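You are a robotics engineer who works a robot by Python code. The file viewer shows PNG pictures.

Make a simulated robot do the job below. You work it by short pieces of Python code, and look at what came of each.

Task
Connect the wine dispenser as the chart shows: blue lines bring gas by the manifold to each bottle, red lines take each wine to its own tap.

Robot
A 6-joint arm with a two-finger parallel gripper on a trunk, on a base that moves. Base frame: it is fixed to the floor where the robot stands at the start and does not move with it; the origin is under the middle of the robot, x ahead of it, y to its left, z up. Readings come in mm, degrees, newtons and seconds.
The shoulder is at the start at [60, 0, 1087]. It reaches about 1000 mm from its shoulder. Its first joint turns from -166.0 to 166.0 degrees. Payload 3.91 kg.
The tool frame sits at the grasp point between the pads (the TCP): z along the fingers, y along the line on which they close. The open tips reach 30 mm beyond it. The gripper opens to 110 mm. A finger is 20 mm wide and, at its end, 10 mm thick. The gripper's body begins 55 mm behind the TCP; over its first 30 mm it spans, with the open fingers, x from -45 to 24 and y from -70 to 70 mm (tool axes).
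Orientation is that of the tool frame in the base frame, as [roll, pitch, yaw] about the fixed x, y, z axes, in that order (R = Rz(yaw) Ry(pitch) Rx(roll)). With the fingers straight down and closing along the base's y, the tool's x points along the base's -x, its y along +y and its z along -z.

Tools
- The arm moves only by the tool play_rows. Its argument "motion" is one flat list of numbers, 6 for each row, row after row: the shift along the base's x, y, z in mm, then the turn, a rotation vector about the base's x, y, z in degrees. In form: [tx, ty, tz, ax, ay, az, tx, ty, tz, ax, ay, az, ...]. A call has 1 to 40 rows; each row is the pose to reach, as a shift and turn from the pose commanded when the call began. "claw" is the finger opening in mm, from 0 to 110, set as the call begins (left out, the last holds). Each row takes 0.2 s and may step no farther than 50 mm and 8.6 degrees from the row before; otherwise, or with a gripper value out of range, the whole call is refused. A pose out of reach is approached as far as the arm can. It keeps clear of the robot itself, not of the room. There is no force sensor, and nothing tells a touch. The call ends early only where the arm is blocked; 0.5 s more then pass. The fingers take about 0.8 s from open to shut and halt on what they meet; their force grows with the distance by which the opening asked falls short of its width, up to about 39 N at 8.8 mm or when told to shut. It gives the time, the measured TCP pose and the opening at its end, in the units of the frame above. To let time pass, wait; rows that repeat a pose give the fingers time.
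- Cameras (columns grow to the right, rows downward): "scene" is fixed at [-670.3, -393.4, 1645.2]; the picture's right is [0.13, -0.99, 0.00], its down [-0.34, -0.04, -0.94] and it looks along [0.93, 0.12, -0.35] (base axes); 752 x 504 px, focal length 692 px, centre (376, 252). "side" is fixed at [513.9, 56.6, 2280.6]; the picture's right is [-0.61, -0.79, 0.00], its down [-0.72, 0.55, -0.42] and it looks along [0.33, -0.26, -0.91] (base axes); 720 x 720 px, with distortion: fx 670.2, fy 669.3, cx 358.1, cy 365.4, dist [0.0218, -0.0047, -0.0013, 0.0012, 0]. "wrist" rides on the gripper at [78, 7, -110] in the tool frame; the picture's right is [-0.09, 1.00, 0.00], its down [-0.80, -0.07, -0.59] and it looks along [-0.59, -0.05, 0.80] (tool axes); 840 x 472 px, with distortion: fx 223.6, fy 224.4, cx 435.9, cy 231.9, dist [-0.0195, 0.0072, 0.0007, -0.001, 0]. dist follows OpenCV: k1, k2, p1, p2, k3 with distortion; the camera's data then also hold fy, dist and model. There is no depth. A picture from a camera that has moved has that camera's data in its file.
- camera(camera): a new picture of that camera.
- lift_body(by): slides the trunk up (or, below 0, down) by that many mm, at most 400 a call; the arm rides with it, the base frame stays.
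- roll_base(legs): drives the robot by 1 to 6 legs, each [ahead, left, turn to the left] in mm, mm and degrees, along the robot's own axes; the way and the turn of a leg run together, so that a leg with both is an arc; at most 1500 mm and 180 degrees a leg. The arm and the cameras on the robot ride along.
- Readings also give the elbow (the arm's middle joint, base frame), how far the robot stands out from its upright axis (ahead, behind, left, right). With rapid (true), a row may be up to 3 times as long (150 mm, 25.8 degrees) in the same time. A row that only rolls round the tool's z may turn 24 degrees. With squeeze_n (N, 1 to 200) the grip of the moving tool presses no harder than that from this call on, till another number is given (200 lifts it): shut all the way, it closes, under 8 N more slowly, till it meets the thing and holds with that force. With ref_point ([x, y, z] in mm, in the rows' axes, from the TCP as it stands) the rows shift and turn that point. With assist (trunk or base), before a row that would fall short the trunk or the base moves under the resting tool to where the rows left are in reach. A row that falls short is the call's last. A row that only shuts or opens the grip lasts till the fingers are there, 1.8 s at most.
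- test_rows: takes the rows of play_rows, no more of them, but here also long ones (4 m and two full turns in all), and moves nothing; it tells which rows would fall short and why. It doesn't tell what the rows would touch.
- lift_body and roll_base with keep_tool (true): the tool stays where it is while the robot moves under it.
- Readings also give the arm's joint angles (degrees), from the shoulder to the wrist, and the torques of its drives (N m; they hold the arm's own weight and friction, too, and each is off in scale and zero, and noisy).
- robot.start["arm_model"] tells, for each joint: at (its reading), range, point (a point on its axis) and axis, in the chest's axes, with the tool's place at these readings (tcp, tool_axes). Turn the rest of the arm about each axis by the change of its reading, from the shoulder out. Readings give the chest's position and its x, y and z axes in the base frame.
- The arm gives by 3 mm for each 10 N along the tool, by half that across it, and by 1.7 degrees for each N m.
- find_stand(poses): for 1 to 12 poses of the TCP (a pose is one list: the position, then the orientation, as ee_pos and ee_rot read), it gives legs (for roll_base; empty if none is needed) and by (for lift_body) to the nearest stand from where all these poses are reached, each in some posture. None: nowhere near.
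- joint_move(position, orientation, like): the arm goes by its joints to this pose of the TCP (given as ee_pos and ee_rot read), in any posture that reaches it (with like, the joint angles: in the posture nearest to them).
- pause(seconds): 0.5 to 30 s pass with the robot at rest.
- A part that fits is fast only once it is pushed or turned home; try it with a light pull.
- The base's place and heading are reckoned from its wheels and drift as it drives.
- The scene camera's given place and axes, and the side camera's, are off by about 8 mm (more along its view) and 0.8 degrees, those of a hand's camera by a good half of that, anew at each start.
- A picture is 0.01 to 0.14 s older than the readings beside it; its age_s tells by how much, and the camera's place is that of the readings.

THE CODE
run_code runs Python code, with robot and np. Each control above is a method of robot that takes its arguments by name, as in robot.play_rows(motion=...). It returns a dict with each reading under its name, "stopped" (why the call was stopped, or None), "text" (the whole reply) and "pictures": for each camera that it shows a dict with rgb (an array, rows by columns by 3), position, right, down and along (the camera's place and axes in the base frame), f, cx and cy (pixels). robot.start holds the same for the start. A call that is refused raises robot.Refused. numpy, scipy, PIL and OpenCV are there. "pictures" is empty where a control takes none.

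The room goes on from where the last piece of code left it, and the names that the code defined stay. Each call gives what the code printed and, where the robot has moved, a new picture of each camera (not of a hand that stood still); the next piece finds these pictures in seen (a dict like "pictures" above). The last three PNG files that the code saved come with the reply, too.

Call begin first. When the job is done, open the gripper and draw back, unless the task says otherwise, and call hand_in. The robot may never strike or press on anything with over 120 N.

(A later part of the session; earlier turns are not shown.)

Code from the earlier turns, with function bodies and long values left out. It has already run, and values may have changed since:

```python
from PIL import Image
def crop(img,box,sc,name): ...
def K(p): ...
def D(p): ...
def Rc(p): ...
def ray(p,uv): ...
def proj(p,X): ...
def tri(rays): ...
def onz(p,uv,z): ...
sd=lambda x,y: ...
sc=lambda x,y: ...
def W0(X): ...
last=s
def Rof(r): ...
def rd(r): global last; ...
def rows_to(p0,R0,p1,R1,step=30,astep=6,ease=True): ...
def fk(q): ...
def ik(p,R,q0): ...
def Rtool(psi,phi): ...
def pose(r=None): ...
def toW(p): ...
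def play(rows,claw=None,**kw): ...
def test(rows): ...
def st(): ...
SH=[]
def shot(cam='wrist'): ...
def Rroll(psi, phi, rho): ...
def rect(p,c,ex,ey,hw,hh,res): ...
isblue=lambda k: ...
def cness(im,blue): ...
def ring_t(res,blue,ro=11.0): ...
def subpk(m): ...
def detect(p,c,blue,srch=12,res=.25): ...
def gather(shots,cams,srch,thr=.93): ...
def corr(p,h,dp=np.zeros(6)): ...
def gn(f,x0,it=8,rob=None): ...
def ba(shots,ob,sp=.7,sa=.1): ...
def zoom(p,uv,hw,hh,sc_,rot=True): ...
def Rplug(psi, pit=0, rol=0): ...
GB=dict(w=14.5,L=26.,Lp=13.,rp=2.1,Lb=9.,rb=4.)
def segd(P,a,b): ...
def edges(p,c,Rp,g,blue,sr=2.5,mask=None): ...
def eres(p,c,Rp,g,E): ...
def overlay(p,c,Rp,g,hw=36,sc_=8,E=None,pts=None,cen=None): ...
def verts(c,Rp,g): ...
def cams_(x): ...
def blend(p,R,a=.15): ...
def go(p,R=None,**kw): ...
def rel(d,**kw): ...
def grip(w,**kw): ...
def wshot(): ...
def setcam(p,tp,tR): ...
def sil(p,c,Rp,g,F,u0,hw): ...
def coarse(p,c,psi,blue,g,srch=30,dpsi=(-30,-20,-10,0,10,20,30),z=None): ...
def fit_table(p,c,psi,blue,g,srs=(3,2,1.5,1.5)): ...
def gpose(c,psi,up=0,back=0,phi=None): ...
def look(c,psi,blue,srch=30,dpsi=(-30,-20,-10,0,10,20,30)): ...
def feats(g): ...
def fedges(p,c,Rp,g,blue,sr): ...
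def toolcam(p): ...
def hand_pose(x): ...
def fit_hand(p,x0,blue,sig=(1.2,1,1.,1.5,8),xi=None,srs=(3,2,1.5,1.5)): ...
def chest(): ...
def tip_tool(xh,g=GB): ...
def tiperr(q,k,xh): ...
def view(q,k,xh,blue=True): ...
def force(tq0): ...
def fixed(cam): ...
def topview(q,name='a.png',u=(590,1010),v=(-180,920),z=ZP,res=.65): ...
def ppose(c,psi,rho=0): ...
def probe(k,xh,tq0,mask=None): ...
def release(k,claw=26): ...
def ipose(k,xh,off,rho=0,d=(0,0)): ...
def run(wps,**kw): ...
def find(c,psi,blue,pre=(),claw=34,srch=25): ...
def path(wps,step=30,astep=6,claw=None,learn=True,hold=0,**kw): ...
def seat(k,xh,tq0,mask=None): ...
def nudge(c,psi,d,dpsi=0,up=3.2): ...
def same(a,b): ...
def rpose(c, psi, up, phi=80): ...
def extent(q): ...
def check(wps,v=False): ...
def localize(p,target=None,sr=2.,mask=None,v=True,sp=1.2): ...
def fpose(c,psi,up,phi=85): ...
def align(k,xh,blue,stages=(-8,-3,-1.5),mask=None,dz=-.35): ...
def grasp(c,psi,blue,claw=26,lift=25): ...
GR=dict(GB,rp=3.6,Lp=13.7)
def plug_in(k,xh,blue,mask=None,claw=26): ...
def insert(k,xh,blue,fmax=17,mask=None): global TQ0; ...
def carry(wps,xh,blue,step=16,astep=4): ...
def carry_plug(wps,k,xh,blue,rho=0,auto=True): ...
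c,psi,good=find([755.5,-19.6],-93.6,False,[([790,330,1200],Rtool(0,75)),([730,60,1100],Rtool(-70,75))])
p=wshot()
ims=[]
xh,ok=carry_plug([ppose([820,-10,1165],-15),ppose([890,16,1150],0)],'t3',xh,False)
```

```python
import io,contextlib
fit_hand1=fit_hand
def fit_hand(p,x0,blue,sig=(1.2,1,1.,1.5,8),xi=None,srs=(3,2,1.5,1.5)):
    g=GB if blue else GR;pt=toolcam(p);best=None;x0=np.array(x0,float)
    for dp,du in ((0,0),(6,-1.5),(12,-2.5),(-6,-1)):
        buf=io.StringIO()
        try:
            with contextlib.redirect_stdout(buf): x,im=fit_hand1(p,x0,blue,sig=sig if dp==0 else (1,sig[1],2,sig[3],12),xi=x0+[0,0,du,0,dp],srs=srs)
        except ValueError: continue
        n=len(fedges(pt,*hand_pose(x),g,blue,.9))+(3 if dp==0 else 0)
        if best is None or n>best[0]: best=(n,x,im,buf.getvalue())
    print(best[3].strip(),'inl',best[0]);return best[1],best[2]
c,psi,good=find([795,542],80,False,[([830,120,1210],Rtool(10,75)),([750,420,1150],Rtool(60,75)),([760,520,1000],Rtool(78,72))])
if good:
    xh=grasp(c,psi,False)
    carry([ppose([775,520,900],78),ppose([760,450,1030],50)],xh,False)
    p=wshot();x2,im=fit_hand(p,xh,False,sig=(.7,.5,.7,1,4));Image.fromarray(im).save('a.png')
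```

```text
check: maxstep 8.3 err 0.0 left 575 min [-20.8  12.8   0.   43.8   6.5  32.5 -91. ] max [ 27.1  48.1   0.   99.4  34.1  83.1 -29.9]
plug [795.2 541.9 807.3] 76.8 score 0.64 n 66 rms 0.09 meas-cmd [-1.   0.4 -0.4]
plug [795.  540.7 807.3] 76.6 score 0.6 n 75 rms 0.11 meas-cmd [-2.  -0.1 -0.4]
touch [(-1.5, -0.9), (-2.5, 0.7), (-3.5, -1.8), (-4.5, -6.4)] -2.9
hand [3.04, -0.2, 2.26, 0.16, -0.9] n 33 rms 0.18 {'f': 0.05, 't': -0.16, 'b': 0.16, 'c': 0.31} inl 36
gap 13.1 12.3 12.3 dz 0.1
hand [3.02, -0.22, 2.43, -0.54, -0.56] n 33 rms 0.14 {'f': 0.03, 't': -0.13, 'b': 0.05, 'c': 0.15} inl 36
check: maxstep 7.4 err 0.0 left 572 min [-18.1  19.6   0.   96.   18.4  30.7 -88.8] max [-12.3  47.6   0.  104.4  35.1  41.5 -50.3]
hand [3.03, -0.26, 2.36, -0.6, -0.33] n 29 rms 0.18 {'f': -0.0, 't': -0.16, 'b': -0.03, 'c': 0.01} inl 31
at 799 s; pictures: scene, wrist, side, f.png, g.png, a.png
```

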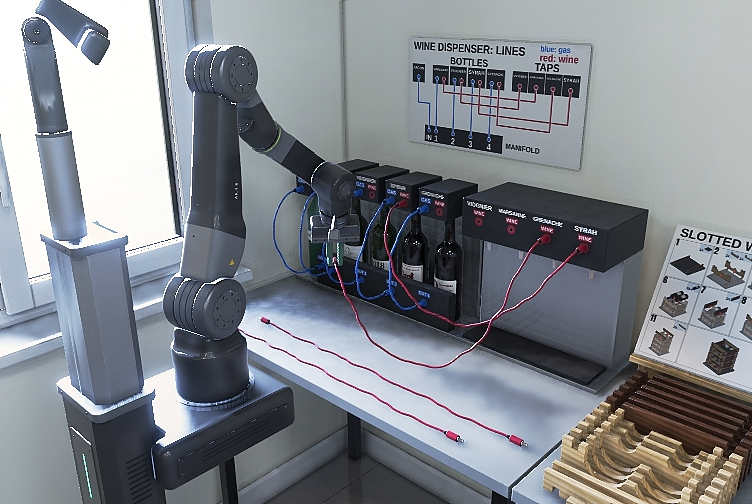

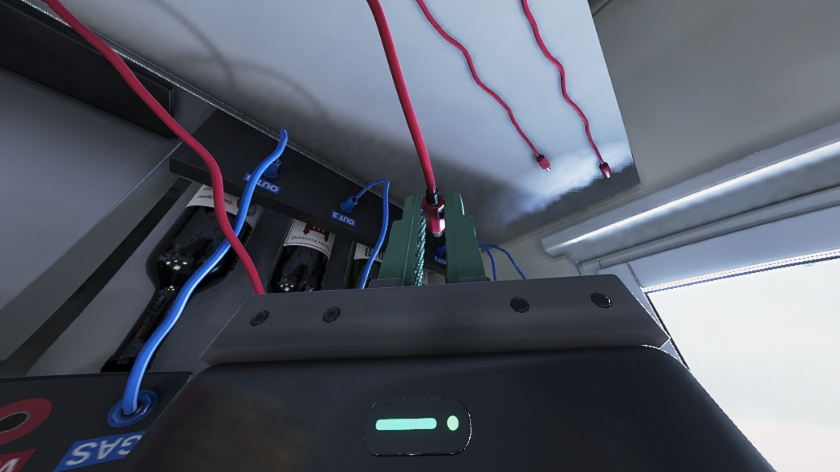

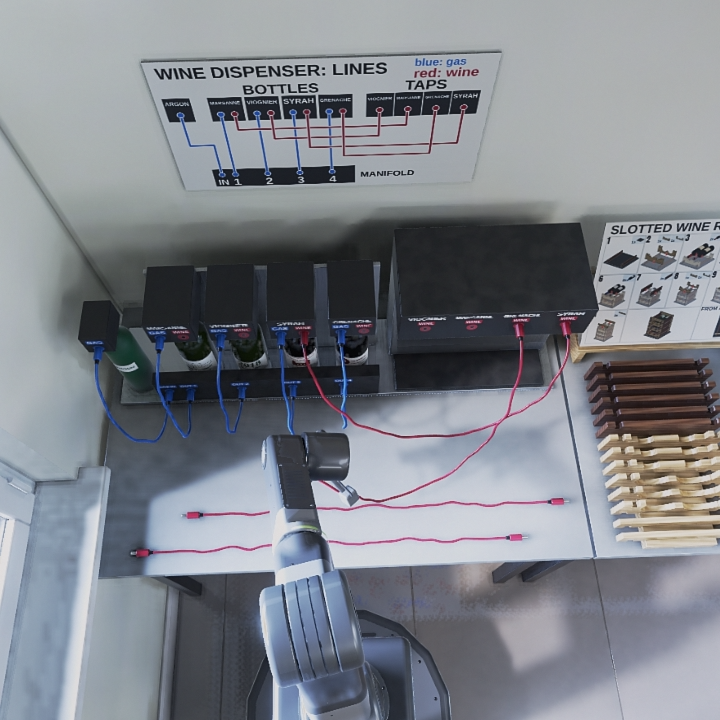

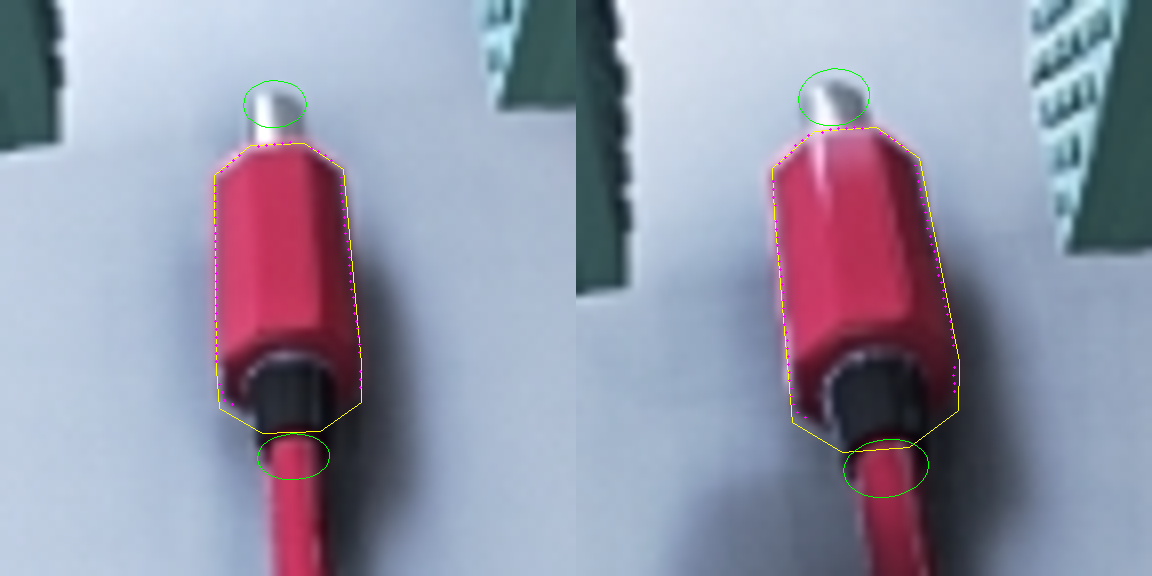

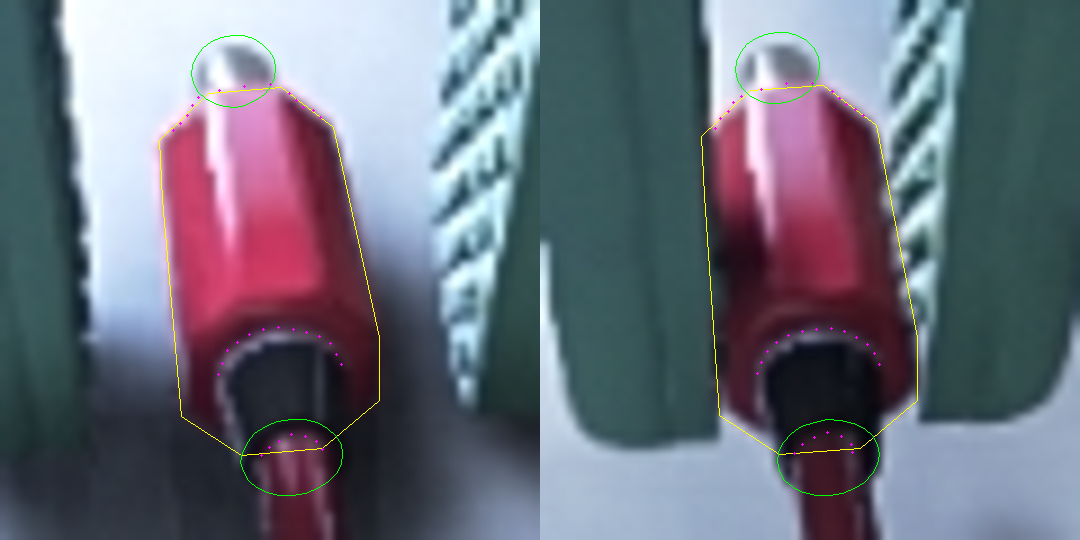

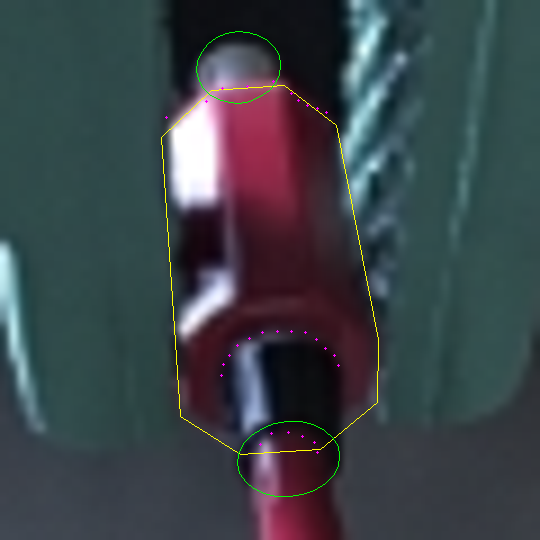

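```python
xh,ok=carry_plug([ppose([790,360,1135],15),ppose([880,314,1145],0)],'w4',xh,False)
```

```text
check: maxstep 7.1 err 0.0 left 495 min [-11.   11.5   0.   72.4  -0.3  43.2 -43.5] max [ -0.8  30.6   0.  103.4  15.9  56.8   0.7]
gap 12.3
hand [3.09, -0.17, 2.37, -0.63, 0.0] n 32 rms 0.17 {'f': -0.03, 't': 0.03, 'b': -0.12, 'c': -0.06} inl 35
loc [0.03, 0.82, -0.09, -0.06, -0.07, 0.05] {'g2': (16, 0.08, 0.18), 'g3': (19, -0.11, 0.11), 'g4': (13, 0.02, 0.14), 't1': (36, 0.03, 0.1), 't2': (36, -0.02, 0.11), 'w2': (36, 0.07, 0.13), 'w3': (21, -0.01, 0.12), 'w4': (9, 0.04, 0.08)}
align [-19.7   0.6   0.1] [-10.8  -1.    0.5] [-4.4 -0.3  0.5] [-3.9  0.4 -0.4]
depth,force [(-1.3, 0.2), (0.8, 0.5), (2.8, 2.0), (4.9, 2.8), (6.5, 4.0), (7.6, 7.2), (8.5, 9.6), (12.1, 7.8), (12.7, 9.9), (12.7, 13.2), (12.7, 18.0)] e [12.7 -0.1 -0.5] F [18.   1.1  2.6]
pull [12.6 -0.1 -0.4] [-4.8  1.7 -1.9]
reseat [12.7 -0.1 -0.5] [13.9  2.9  1. ]
w4 True
at 827 s; pictures: scene, wrist, side, a.png, al.png, in.png
```

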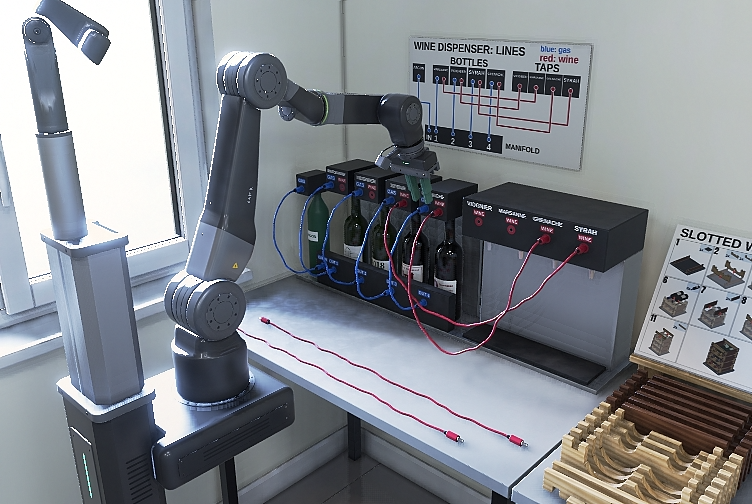

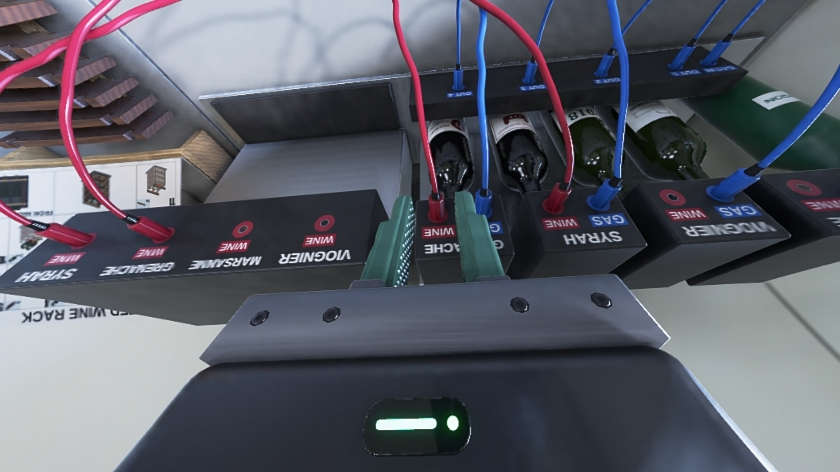

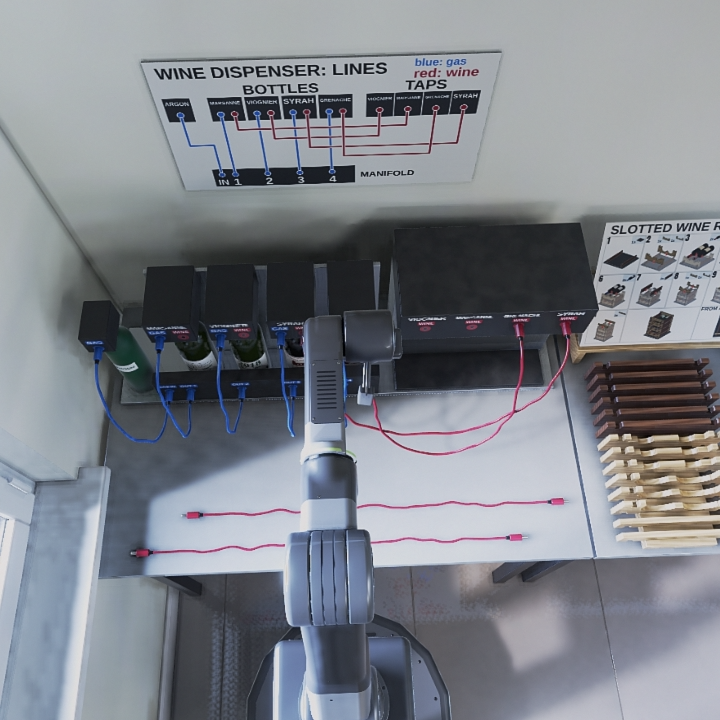

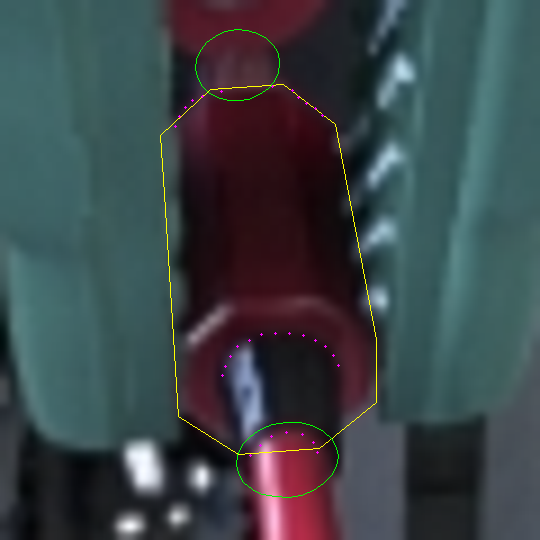

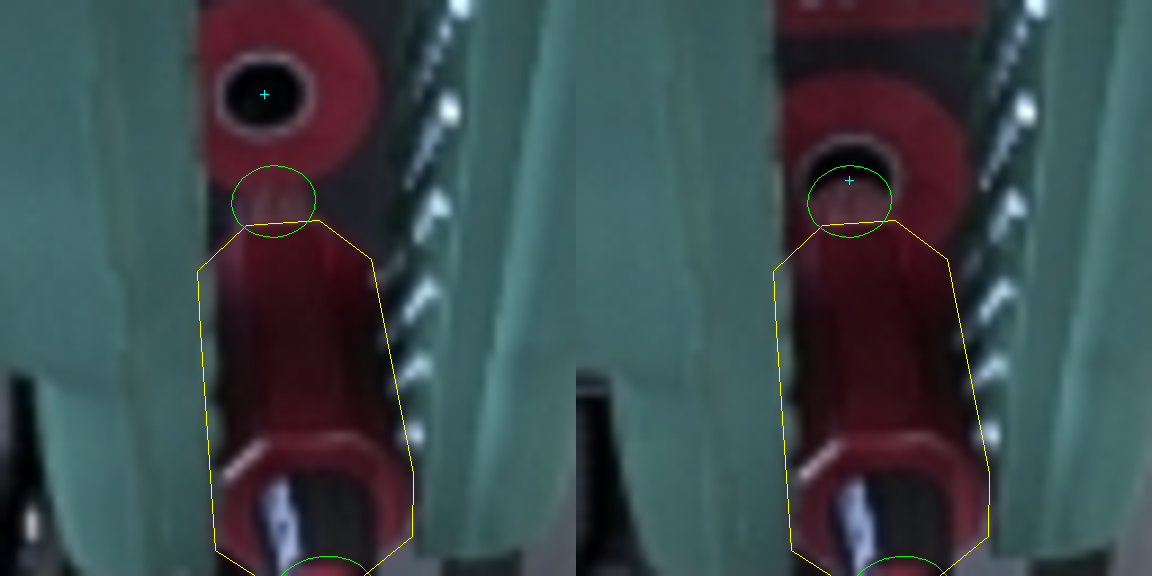

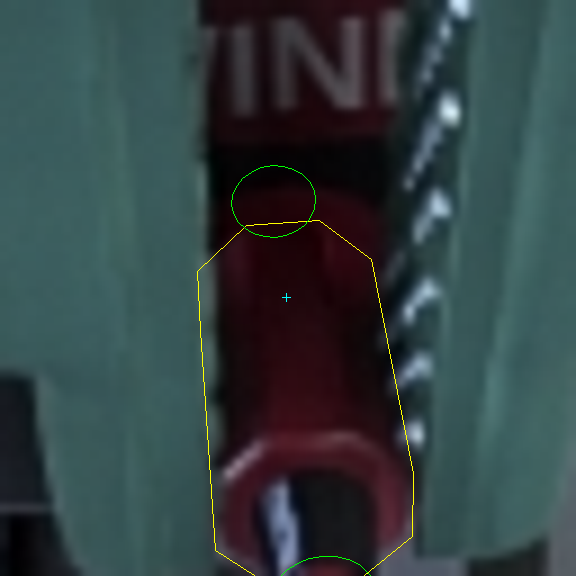

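```python
c,psi,good=find([722.7,-104.5],-90,False,[([780,250,1200],Rtool(0,75)),([700,-30,1080],Rtool(-70,75))])
if good:
    xh=grasp(c,psi,False)
    carry([ppose([722,-90,900],-90),ppose([730,-20,1050],-70)],xh,False)
    p=wshot();x2,im=fit_hand(p,xh,False,sig=(.7,.5,.7,1,4));Image.fromarray(im).save('a.png')
```

```text
check: maxstep 7.1 err 0.0 left 446 min [  0.4  13.3   0.   73.8 -33.6  28.2  -9.5] max [39.8 56.2  0.  91.4  2.4 64.5 78.5]
plug [ 721.7 -103.6  807.3] -90.1 score 0.77 n 69 rms 0.16 meas-cmd [-1.4 -1.3 -0.1]
plug [ 722.5 -102.8  807.3] -90.2 score 0.75 n 83 rms 0.2 meas-cmd [-0.6 -1.   0.1]
touch [(-1.5, -0.6), (-2.5, -0.2), (-3.5, -1.9), (-4.5, -3.7)] -3.6
hand [2.03, -0.09, 2.16, 0.03, 0.13] n 33 rms 0.15 {'f': -0.02, 't': 0.01, 'b': -0.09, 'c': -0.06} inl 36
gap 13.1 12.6 12.6 dz 0.4
hand [2.11, -0.22, 2.35, 0.05, -1.0] n 33 rms 0.27 {'f': 0.04, 't': -0.08, 'b': -0.07, 'c': -0.02} inl 35
check: maxstep 4.7 err 0.0 left 366 min [ 34.   31.    0.   86.  -33.4  28.5  46.3] max [ 40.1  56.2   0.   89.9 -16.8  44.   78.1]
hand [2.18, -0.27, 2.12, -0.16, -1.76] n 33 rms 0.28 {'f': 0.06, 't': -0.35, 'b': -0.12, 'c': -0.08} inl 35
at 852 s; pictures: scene, wrist, side, f.png, g.png, a.png
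```

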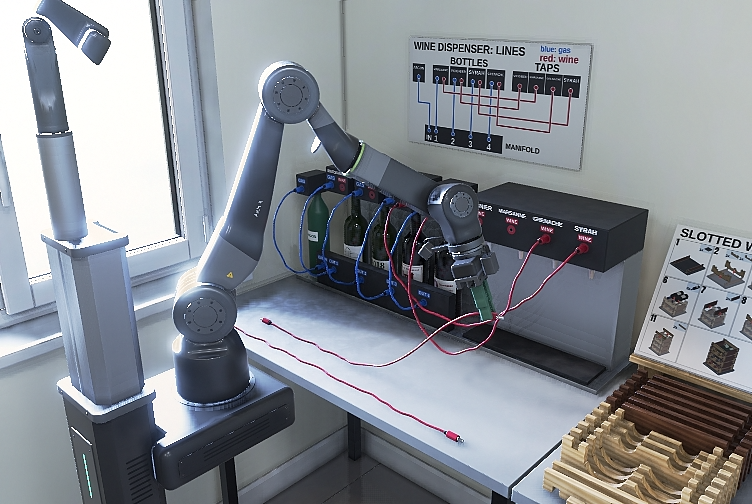

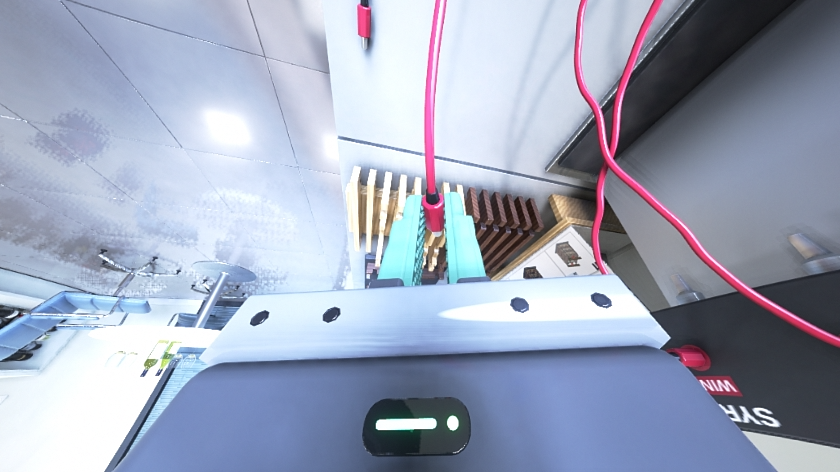

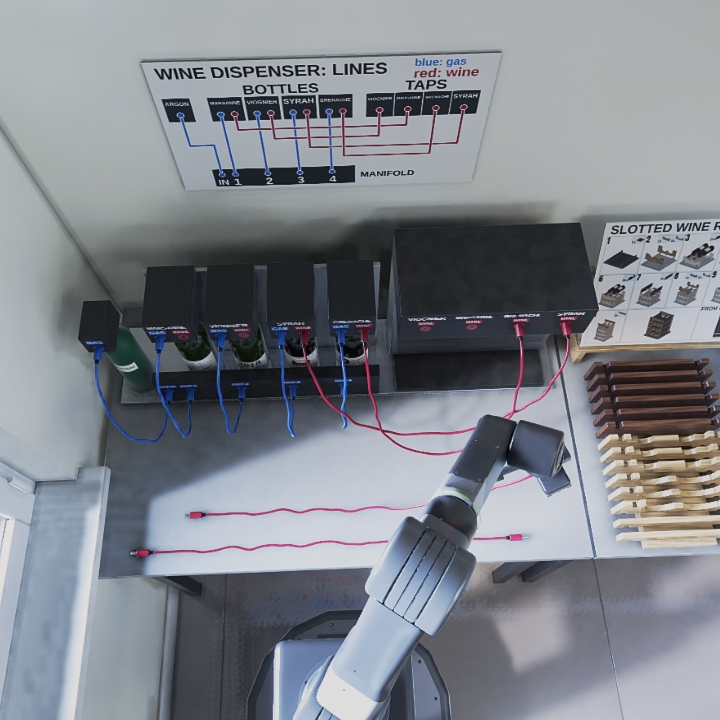

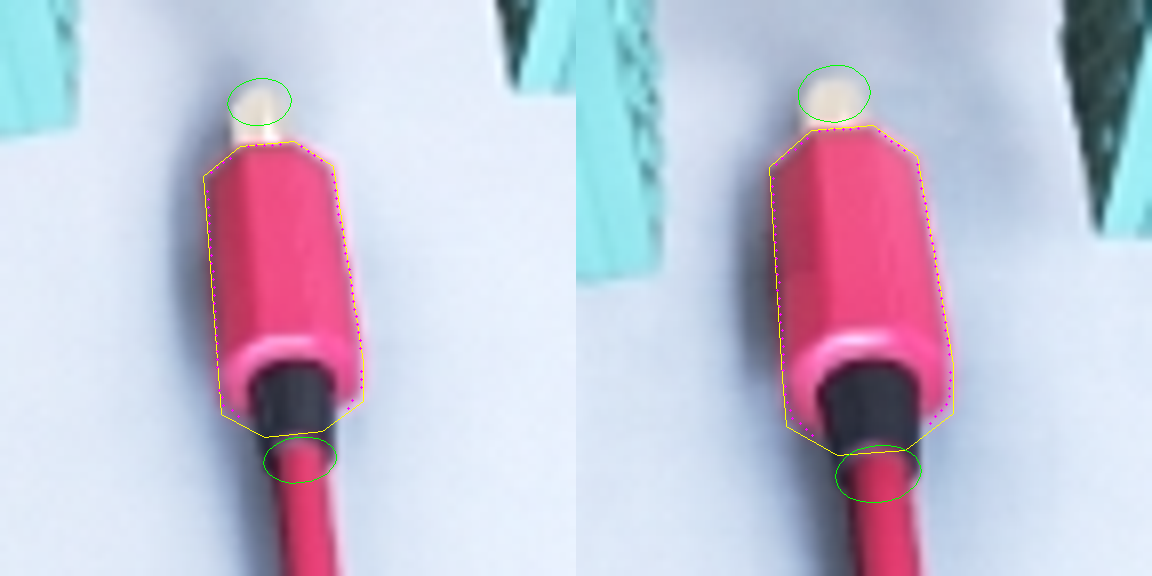

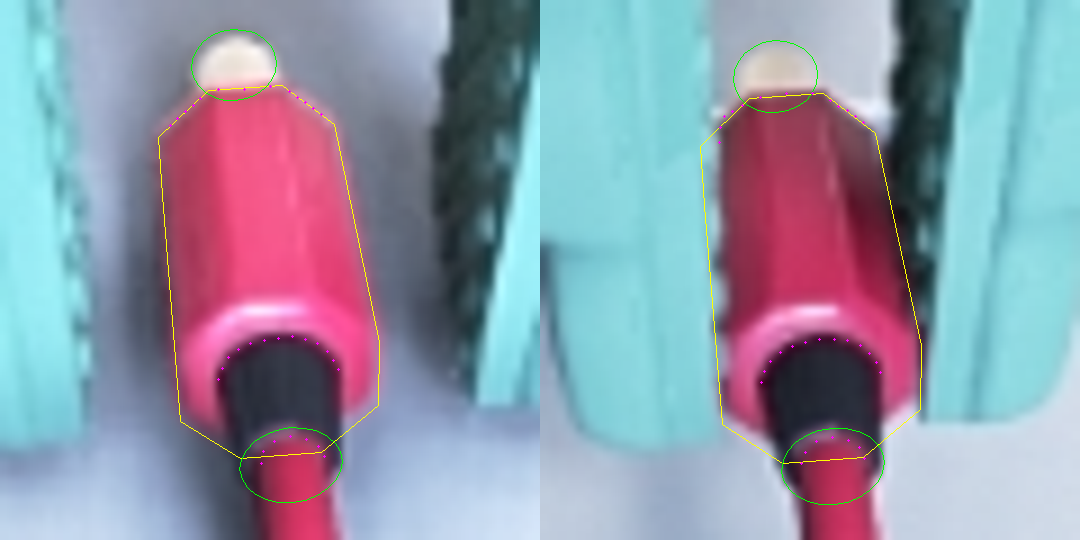

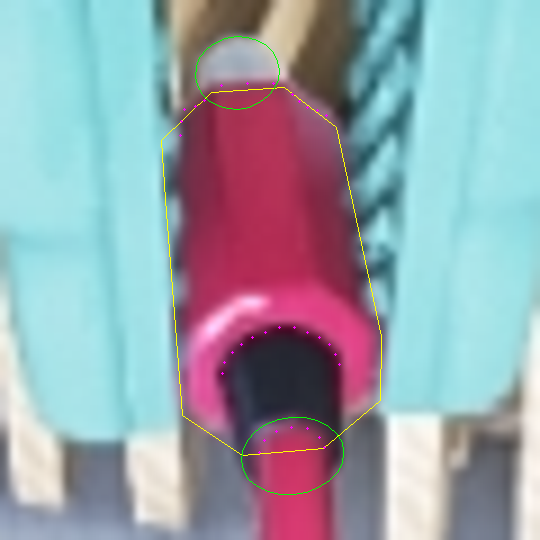

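```python
xh=np.array([2.1,-.25,2.25,-.2,-.5])
xh,ok=carry_plug([ppose([780,50,1150],-30),ppose([880,106,1150],0)],'t2',xh,False)
if ok:
    run([([830,120,1210],Rtool(0,72))]);topview(fixed('side'),'b2.png')
```

```text
check: maxstep 6.8 err 0.0 left 407 min [ 20.7  22.4   0.   58.5 -14.4  45.1 -26.1] max [33.2 38.3  0.  88.9  8.7 64.3 39.5]
gap 12.6
hand [2.5, -0.05, 2.54, -0.23, -0.41] n 33 rms 0.13 {'f': -0.05, 't': 0.02, 'b': -0.14, 'c': -0.09} inl 36
loc [-0.29, 0.8, -0.01, -0.03, -0.02, 0.02] {'g4': (12, -0.01, 0.14), 't1': (36, 0.05, 0.1), 't2': (9, -0.04, 0.1), 't3': (12, -0.04, 0.12), 't4': (10, 0.11, 0.11), 'w4': (19, 0.04, 0.15)}
align [-21.1   0.2   1.6] [-9.6  0.3 -0.6] [-4.5  0.  -0.3] [-3.9 -0.1 -0.4]
depth,force [(-1.4, 0.3), (1.0, 0.8), (2.6, 3.4), (5.4, 3.3), (6.1, 5.4), (7.2, 8.9), (7.8, 10.6), (12.0, 9.2), (12.0, 11.8), (11.9, 16.7), (11.9, 20.0)] e [11.9 -0.1 -0.3] F [20.   1.3  4.1]
pull [11.9 -0.1 -0.2] [-3.   1.4 -0.1]
reseat [11.9 -0.2 -0.3] [17.6  1.4  3.3]
t2 True
check: maxstep 5.2 err 0.0 left 410 min [ 22.   24.6   0.   61.6   7.6  68.  -25.4] max [ 23.3  31.4   0.   70.9   7.8  68.9 -24.1]
at 882 s; pictures: scene, wrist, side, al.png, in.png, b2.png
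```

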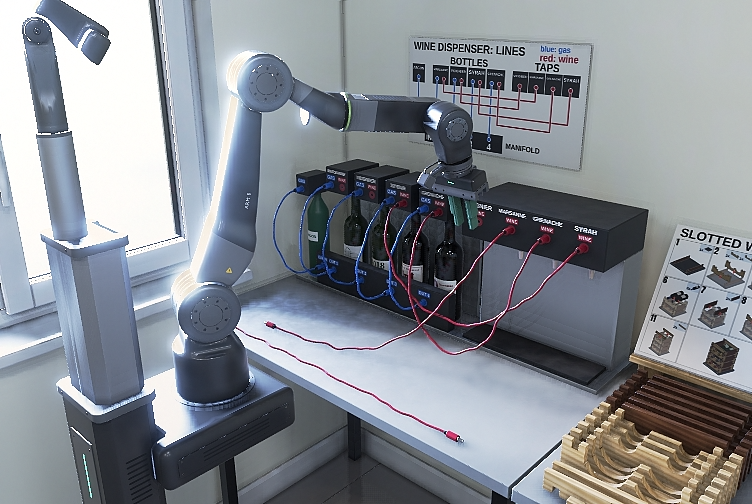

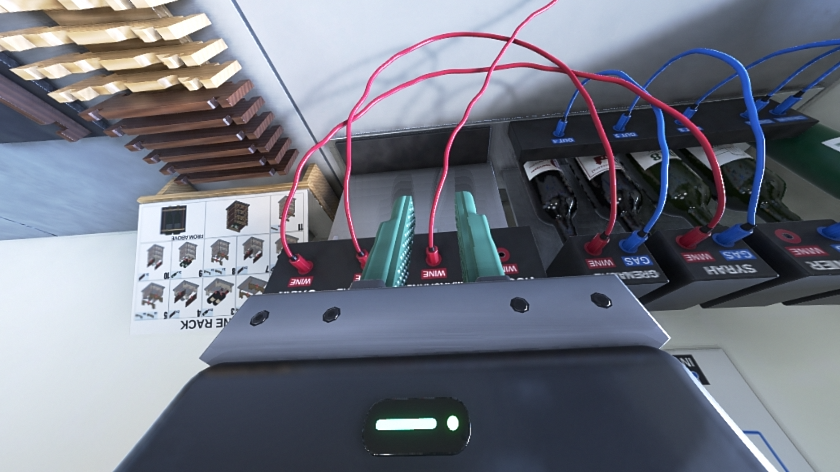

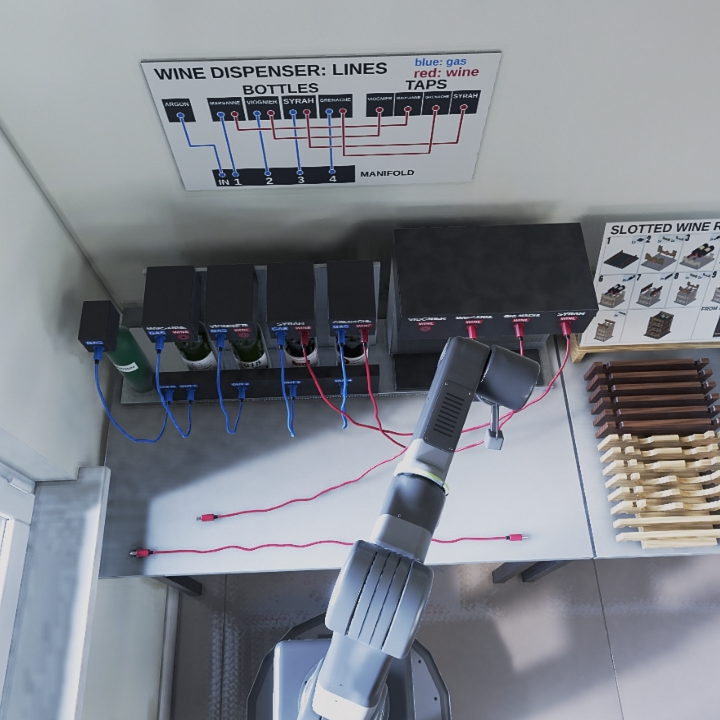

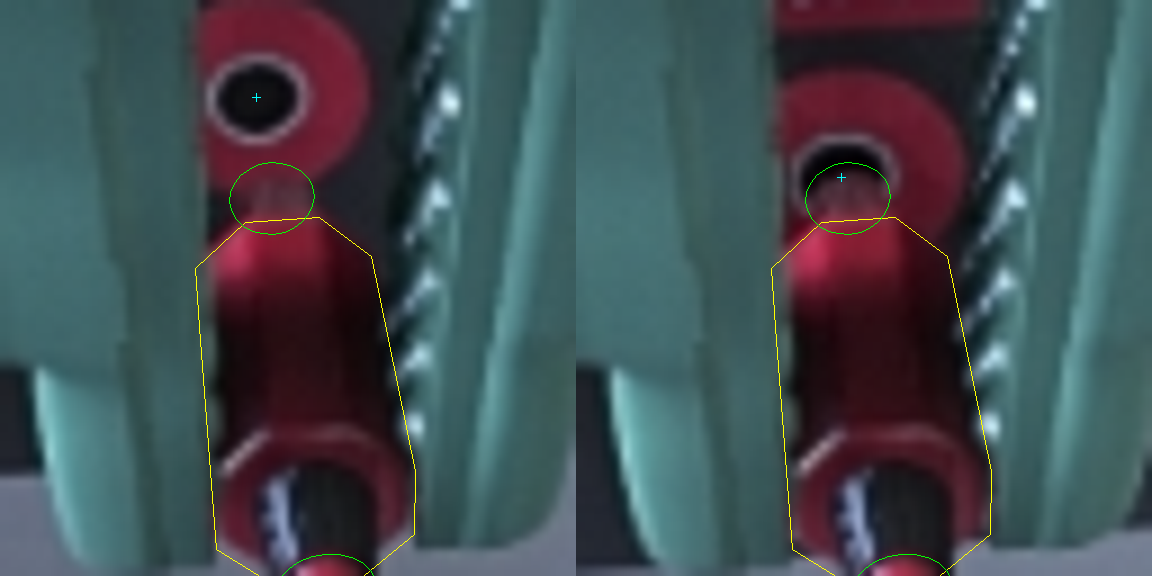

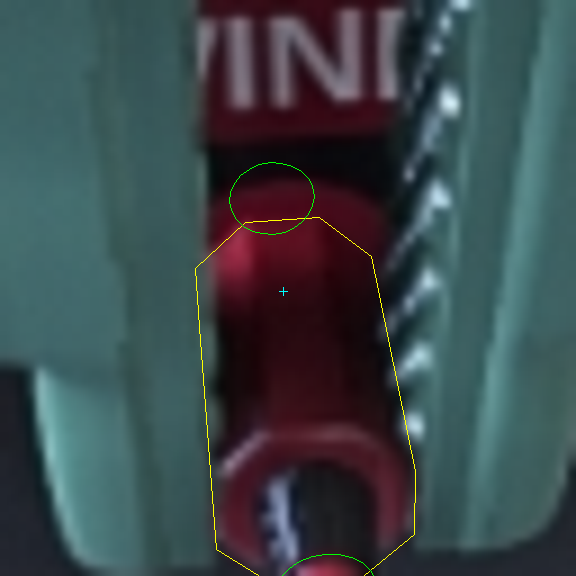

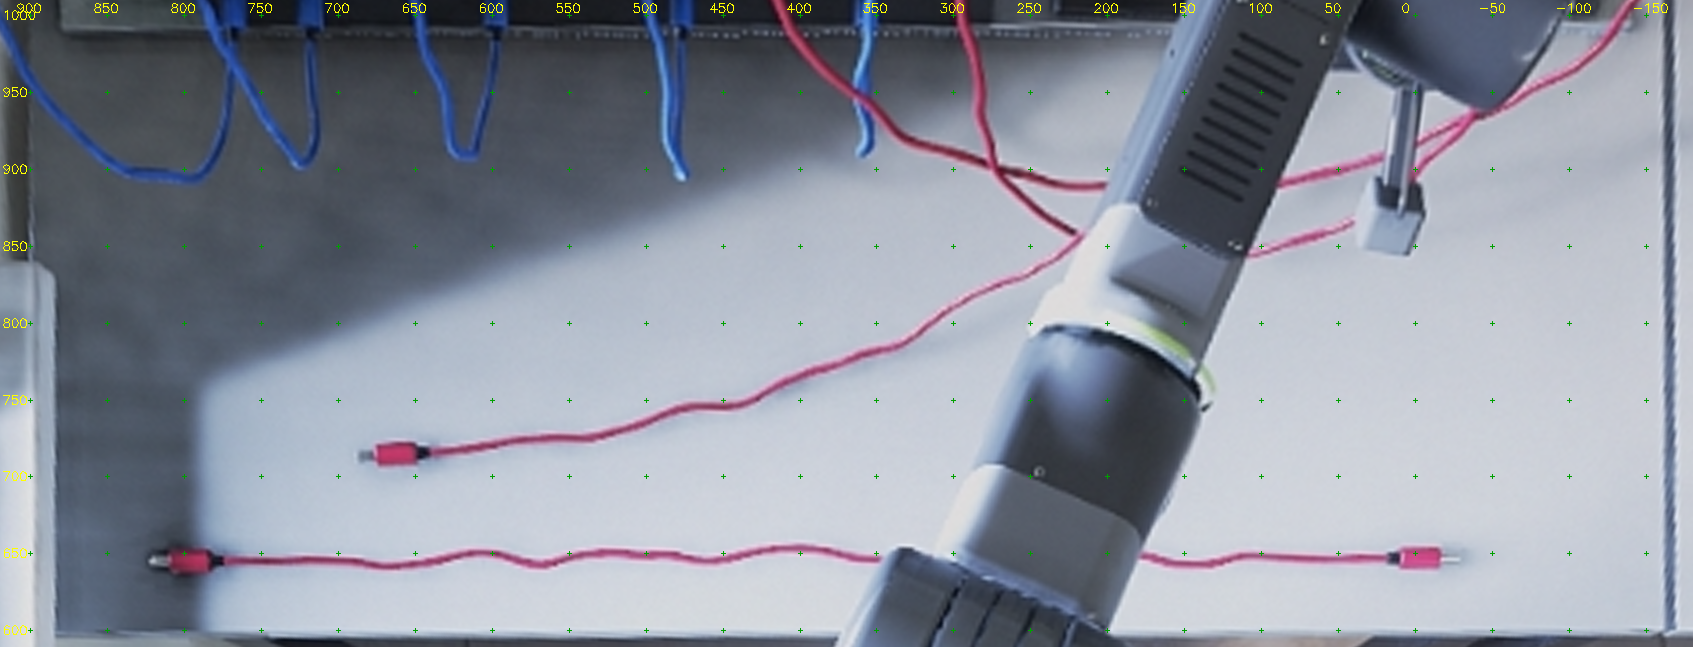

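```python
c,psi,good=find([715,662],93,False,[([740,420,1180],Rtool(55,75)),([710,620,1020],Rtool(90,72))])
if good:
    xh=grasp(c,psi,False)
    carry([ppose([720,645,900],88),ppose([745,640,1040],55)],xh,False)
    p=wshot();x2,im=fit_hand(p,xh,False,sig=(.7,.5,.7,1,4));Image.fromarray(im).save('a.png')
```

```text
check: maxstep 4.7 err 0.0 left 687 min [-35.5   9.4   0.   74.2   8.2  29.5 -88.7] max [ 21.2  47.2   0.  100.   35.9  67.4 -28.5]
plug [714.7 662.9 807.3] 92.5 score 0.63 n 60 rms 0.13 meas-cmd [-0.6  0.7 -0.9]
plug [714.7 663.6 807.3] 92.5 score 0.57 n 71 rms 0.1 meas-cmd [-1.6  1.1  0.5]
touch [(-1.5, 1.0), (-2.5, 1.6), (-3.5, -3.0), (-4.5, -6.2)] -3.0
hand [1.43, -1.49, 2.22, -0.27, -0.22] n 30 rms 0.26 {'f': 0.03, 't': 9.0, 'b': 0.21, 'c': 0.42} inl 32
gap 13.3 12.6 12.6 dz -0.7
hand [1.23, -0.26, 1.64, -0.47, -0.11] n 31 rms 0.15 {'f': 0.03, 't': 0.31, 'b': 0.14, 'c': 0.21} inl 33
check: maxstep 9.6 err 0.0 left 693 min [-38.8  23.4   0.   97.5   8.8  28.8 -86.2] max [-35.   46.9   0.   99.9  35.8  39.1 -22.4]
hand [1.35, 0.09, 1.77, 0.86, 0.75] n 32 rms 0.16 {'f': -0.08, 't': 0.06, 'b': -0.03, 'c': 0.02} inl 35
at 906 s; pictures: scene, wrist, side, f.png, g.png, a.png
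```

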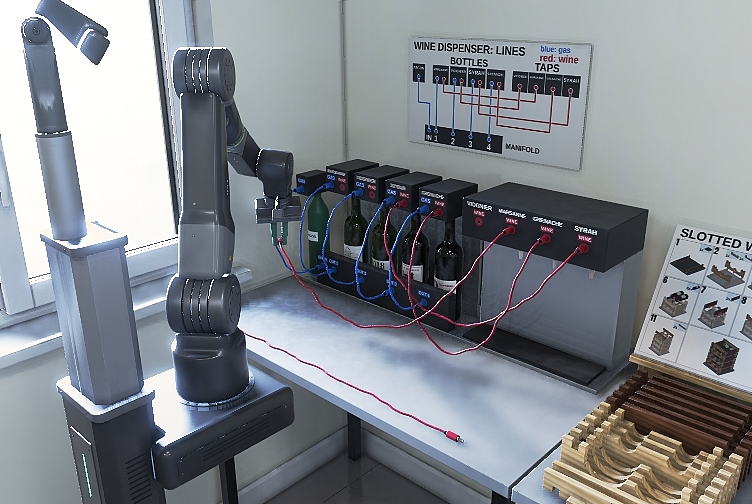

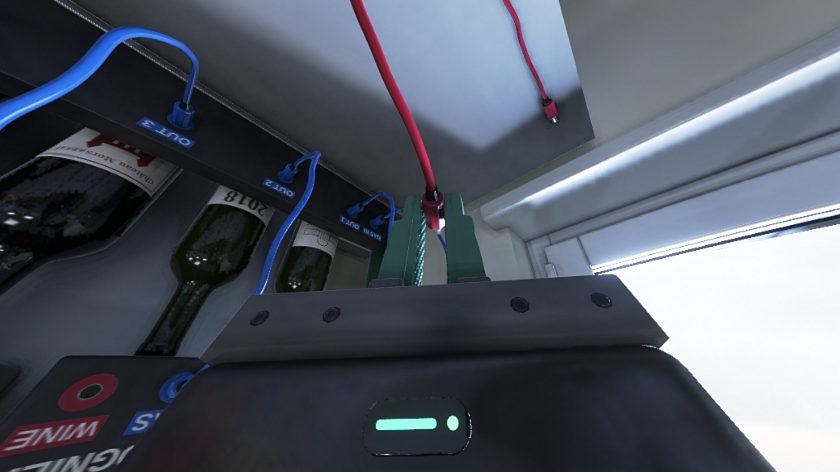

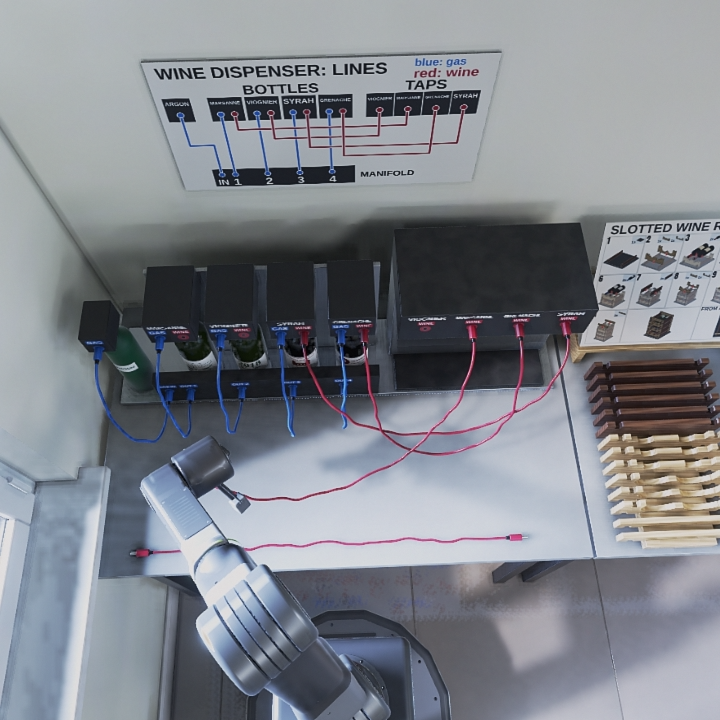

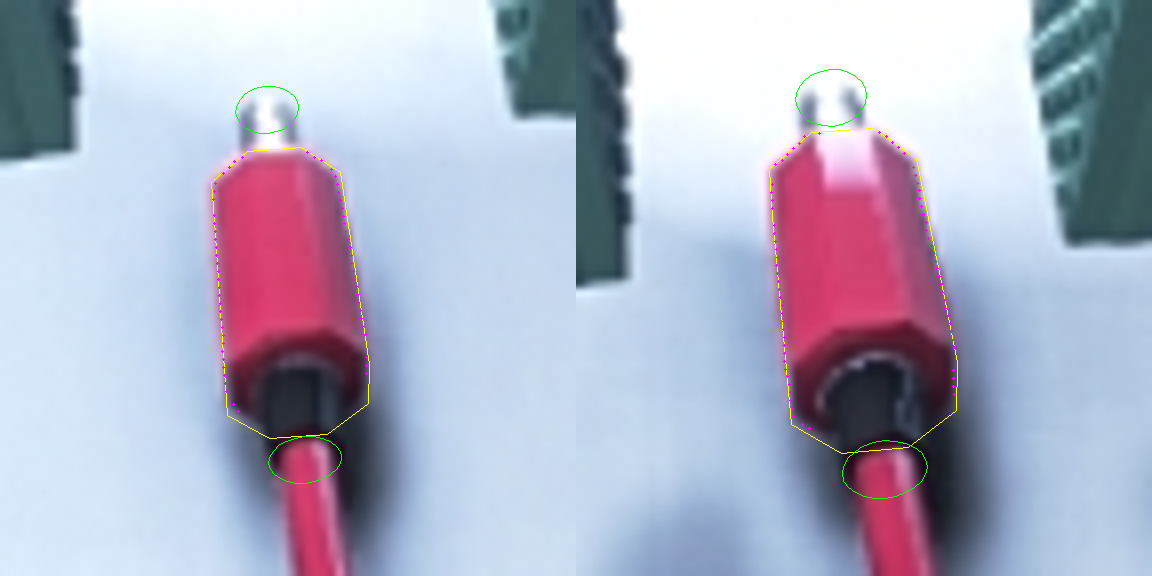

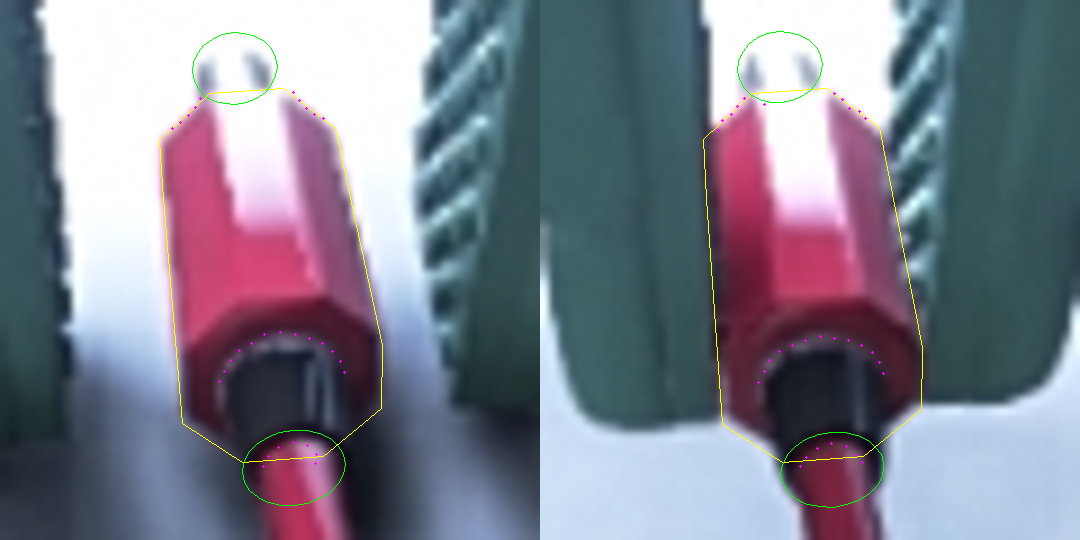

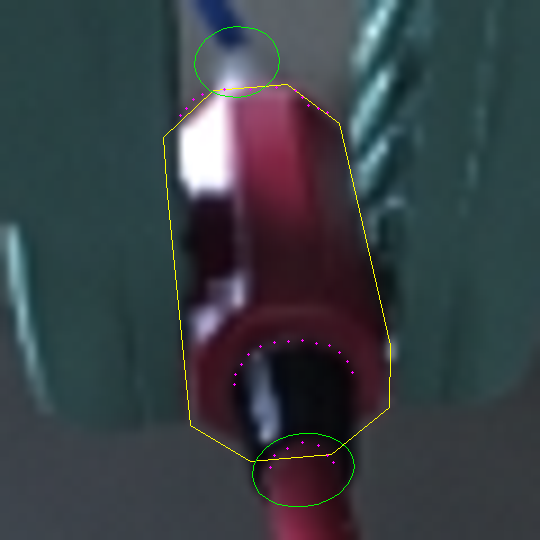

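```python
xh,ok=carry_plug([ppose([800,650,1140],15),ppose([885,658,1145],0)],'w1',xh,False)
```

```text
check: maxstep 8.5 err 0.0 left 772 min [-42.3  21.7   0.   59.8 -13.9  40.4 -13.5] max [-35.1  39.8   0.   97.2   5.2  64.1  43.1]
gap 12.6
hand [1.24, -0.35, 1.64, -0.11, 0.2] n 29 rms 0.12 {'f': -0.02, 't': 9.0, 'b': -0.04, 'c': -0.05} inl 32
loc [0.06, -0.16, -0.19, -0.01, 0.0, 0.02] {'argon': (16, 0.01, 0.13), 'g1': (14, -0.06, 0.1), 'g2': (20, -0.01, 0.07), 'g3': (15, -0.05, 0.14), 'w1': (9, 0.04, 0.1), 'w2': (36, 0.02, 0.11), 'w3': (12, -0.03, 0.08)}
align [-20.4   0.9   0. ] [-9.4 -0.5  0.5] [-5.1  0.1 -0.6] [-4.  -0.3  0.3]
depth,force [(-1.6, -0.4), (1.0, 0.1), (2.9, 2.5), (4.1, 4.2), (6.4, 4.7), (7.5, 7.5), (8.1, 9.3), (11.3, 7.7), (12.7, 10.4), (12.7, 16.0), (12.7, 20.0)] e [12.7 -0.2 -0.5] F [20.  -0.1  1.9]
pull [12.7 -0.3 -0.4] [-4.2 -0.   0. ]
reseat [12.7 -0.2 -0.5] [14.7 -0.1  1.1]
w1 True
at 935 s; pictures: scene, wrist, side, a.png, al.png, in.png
```

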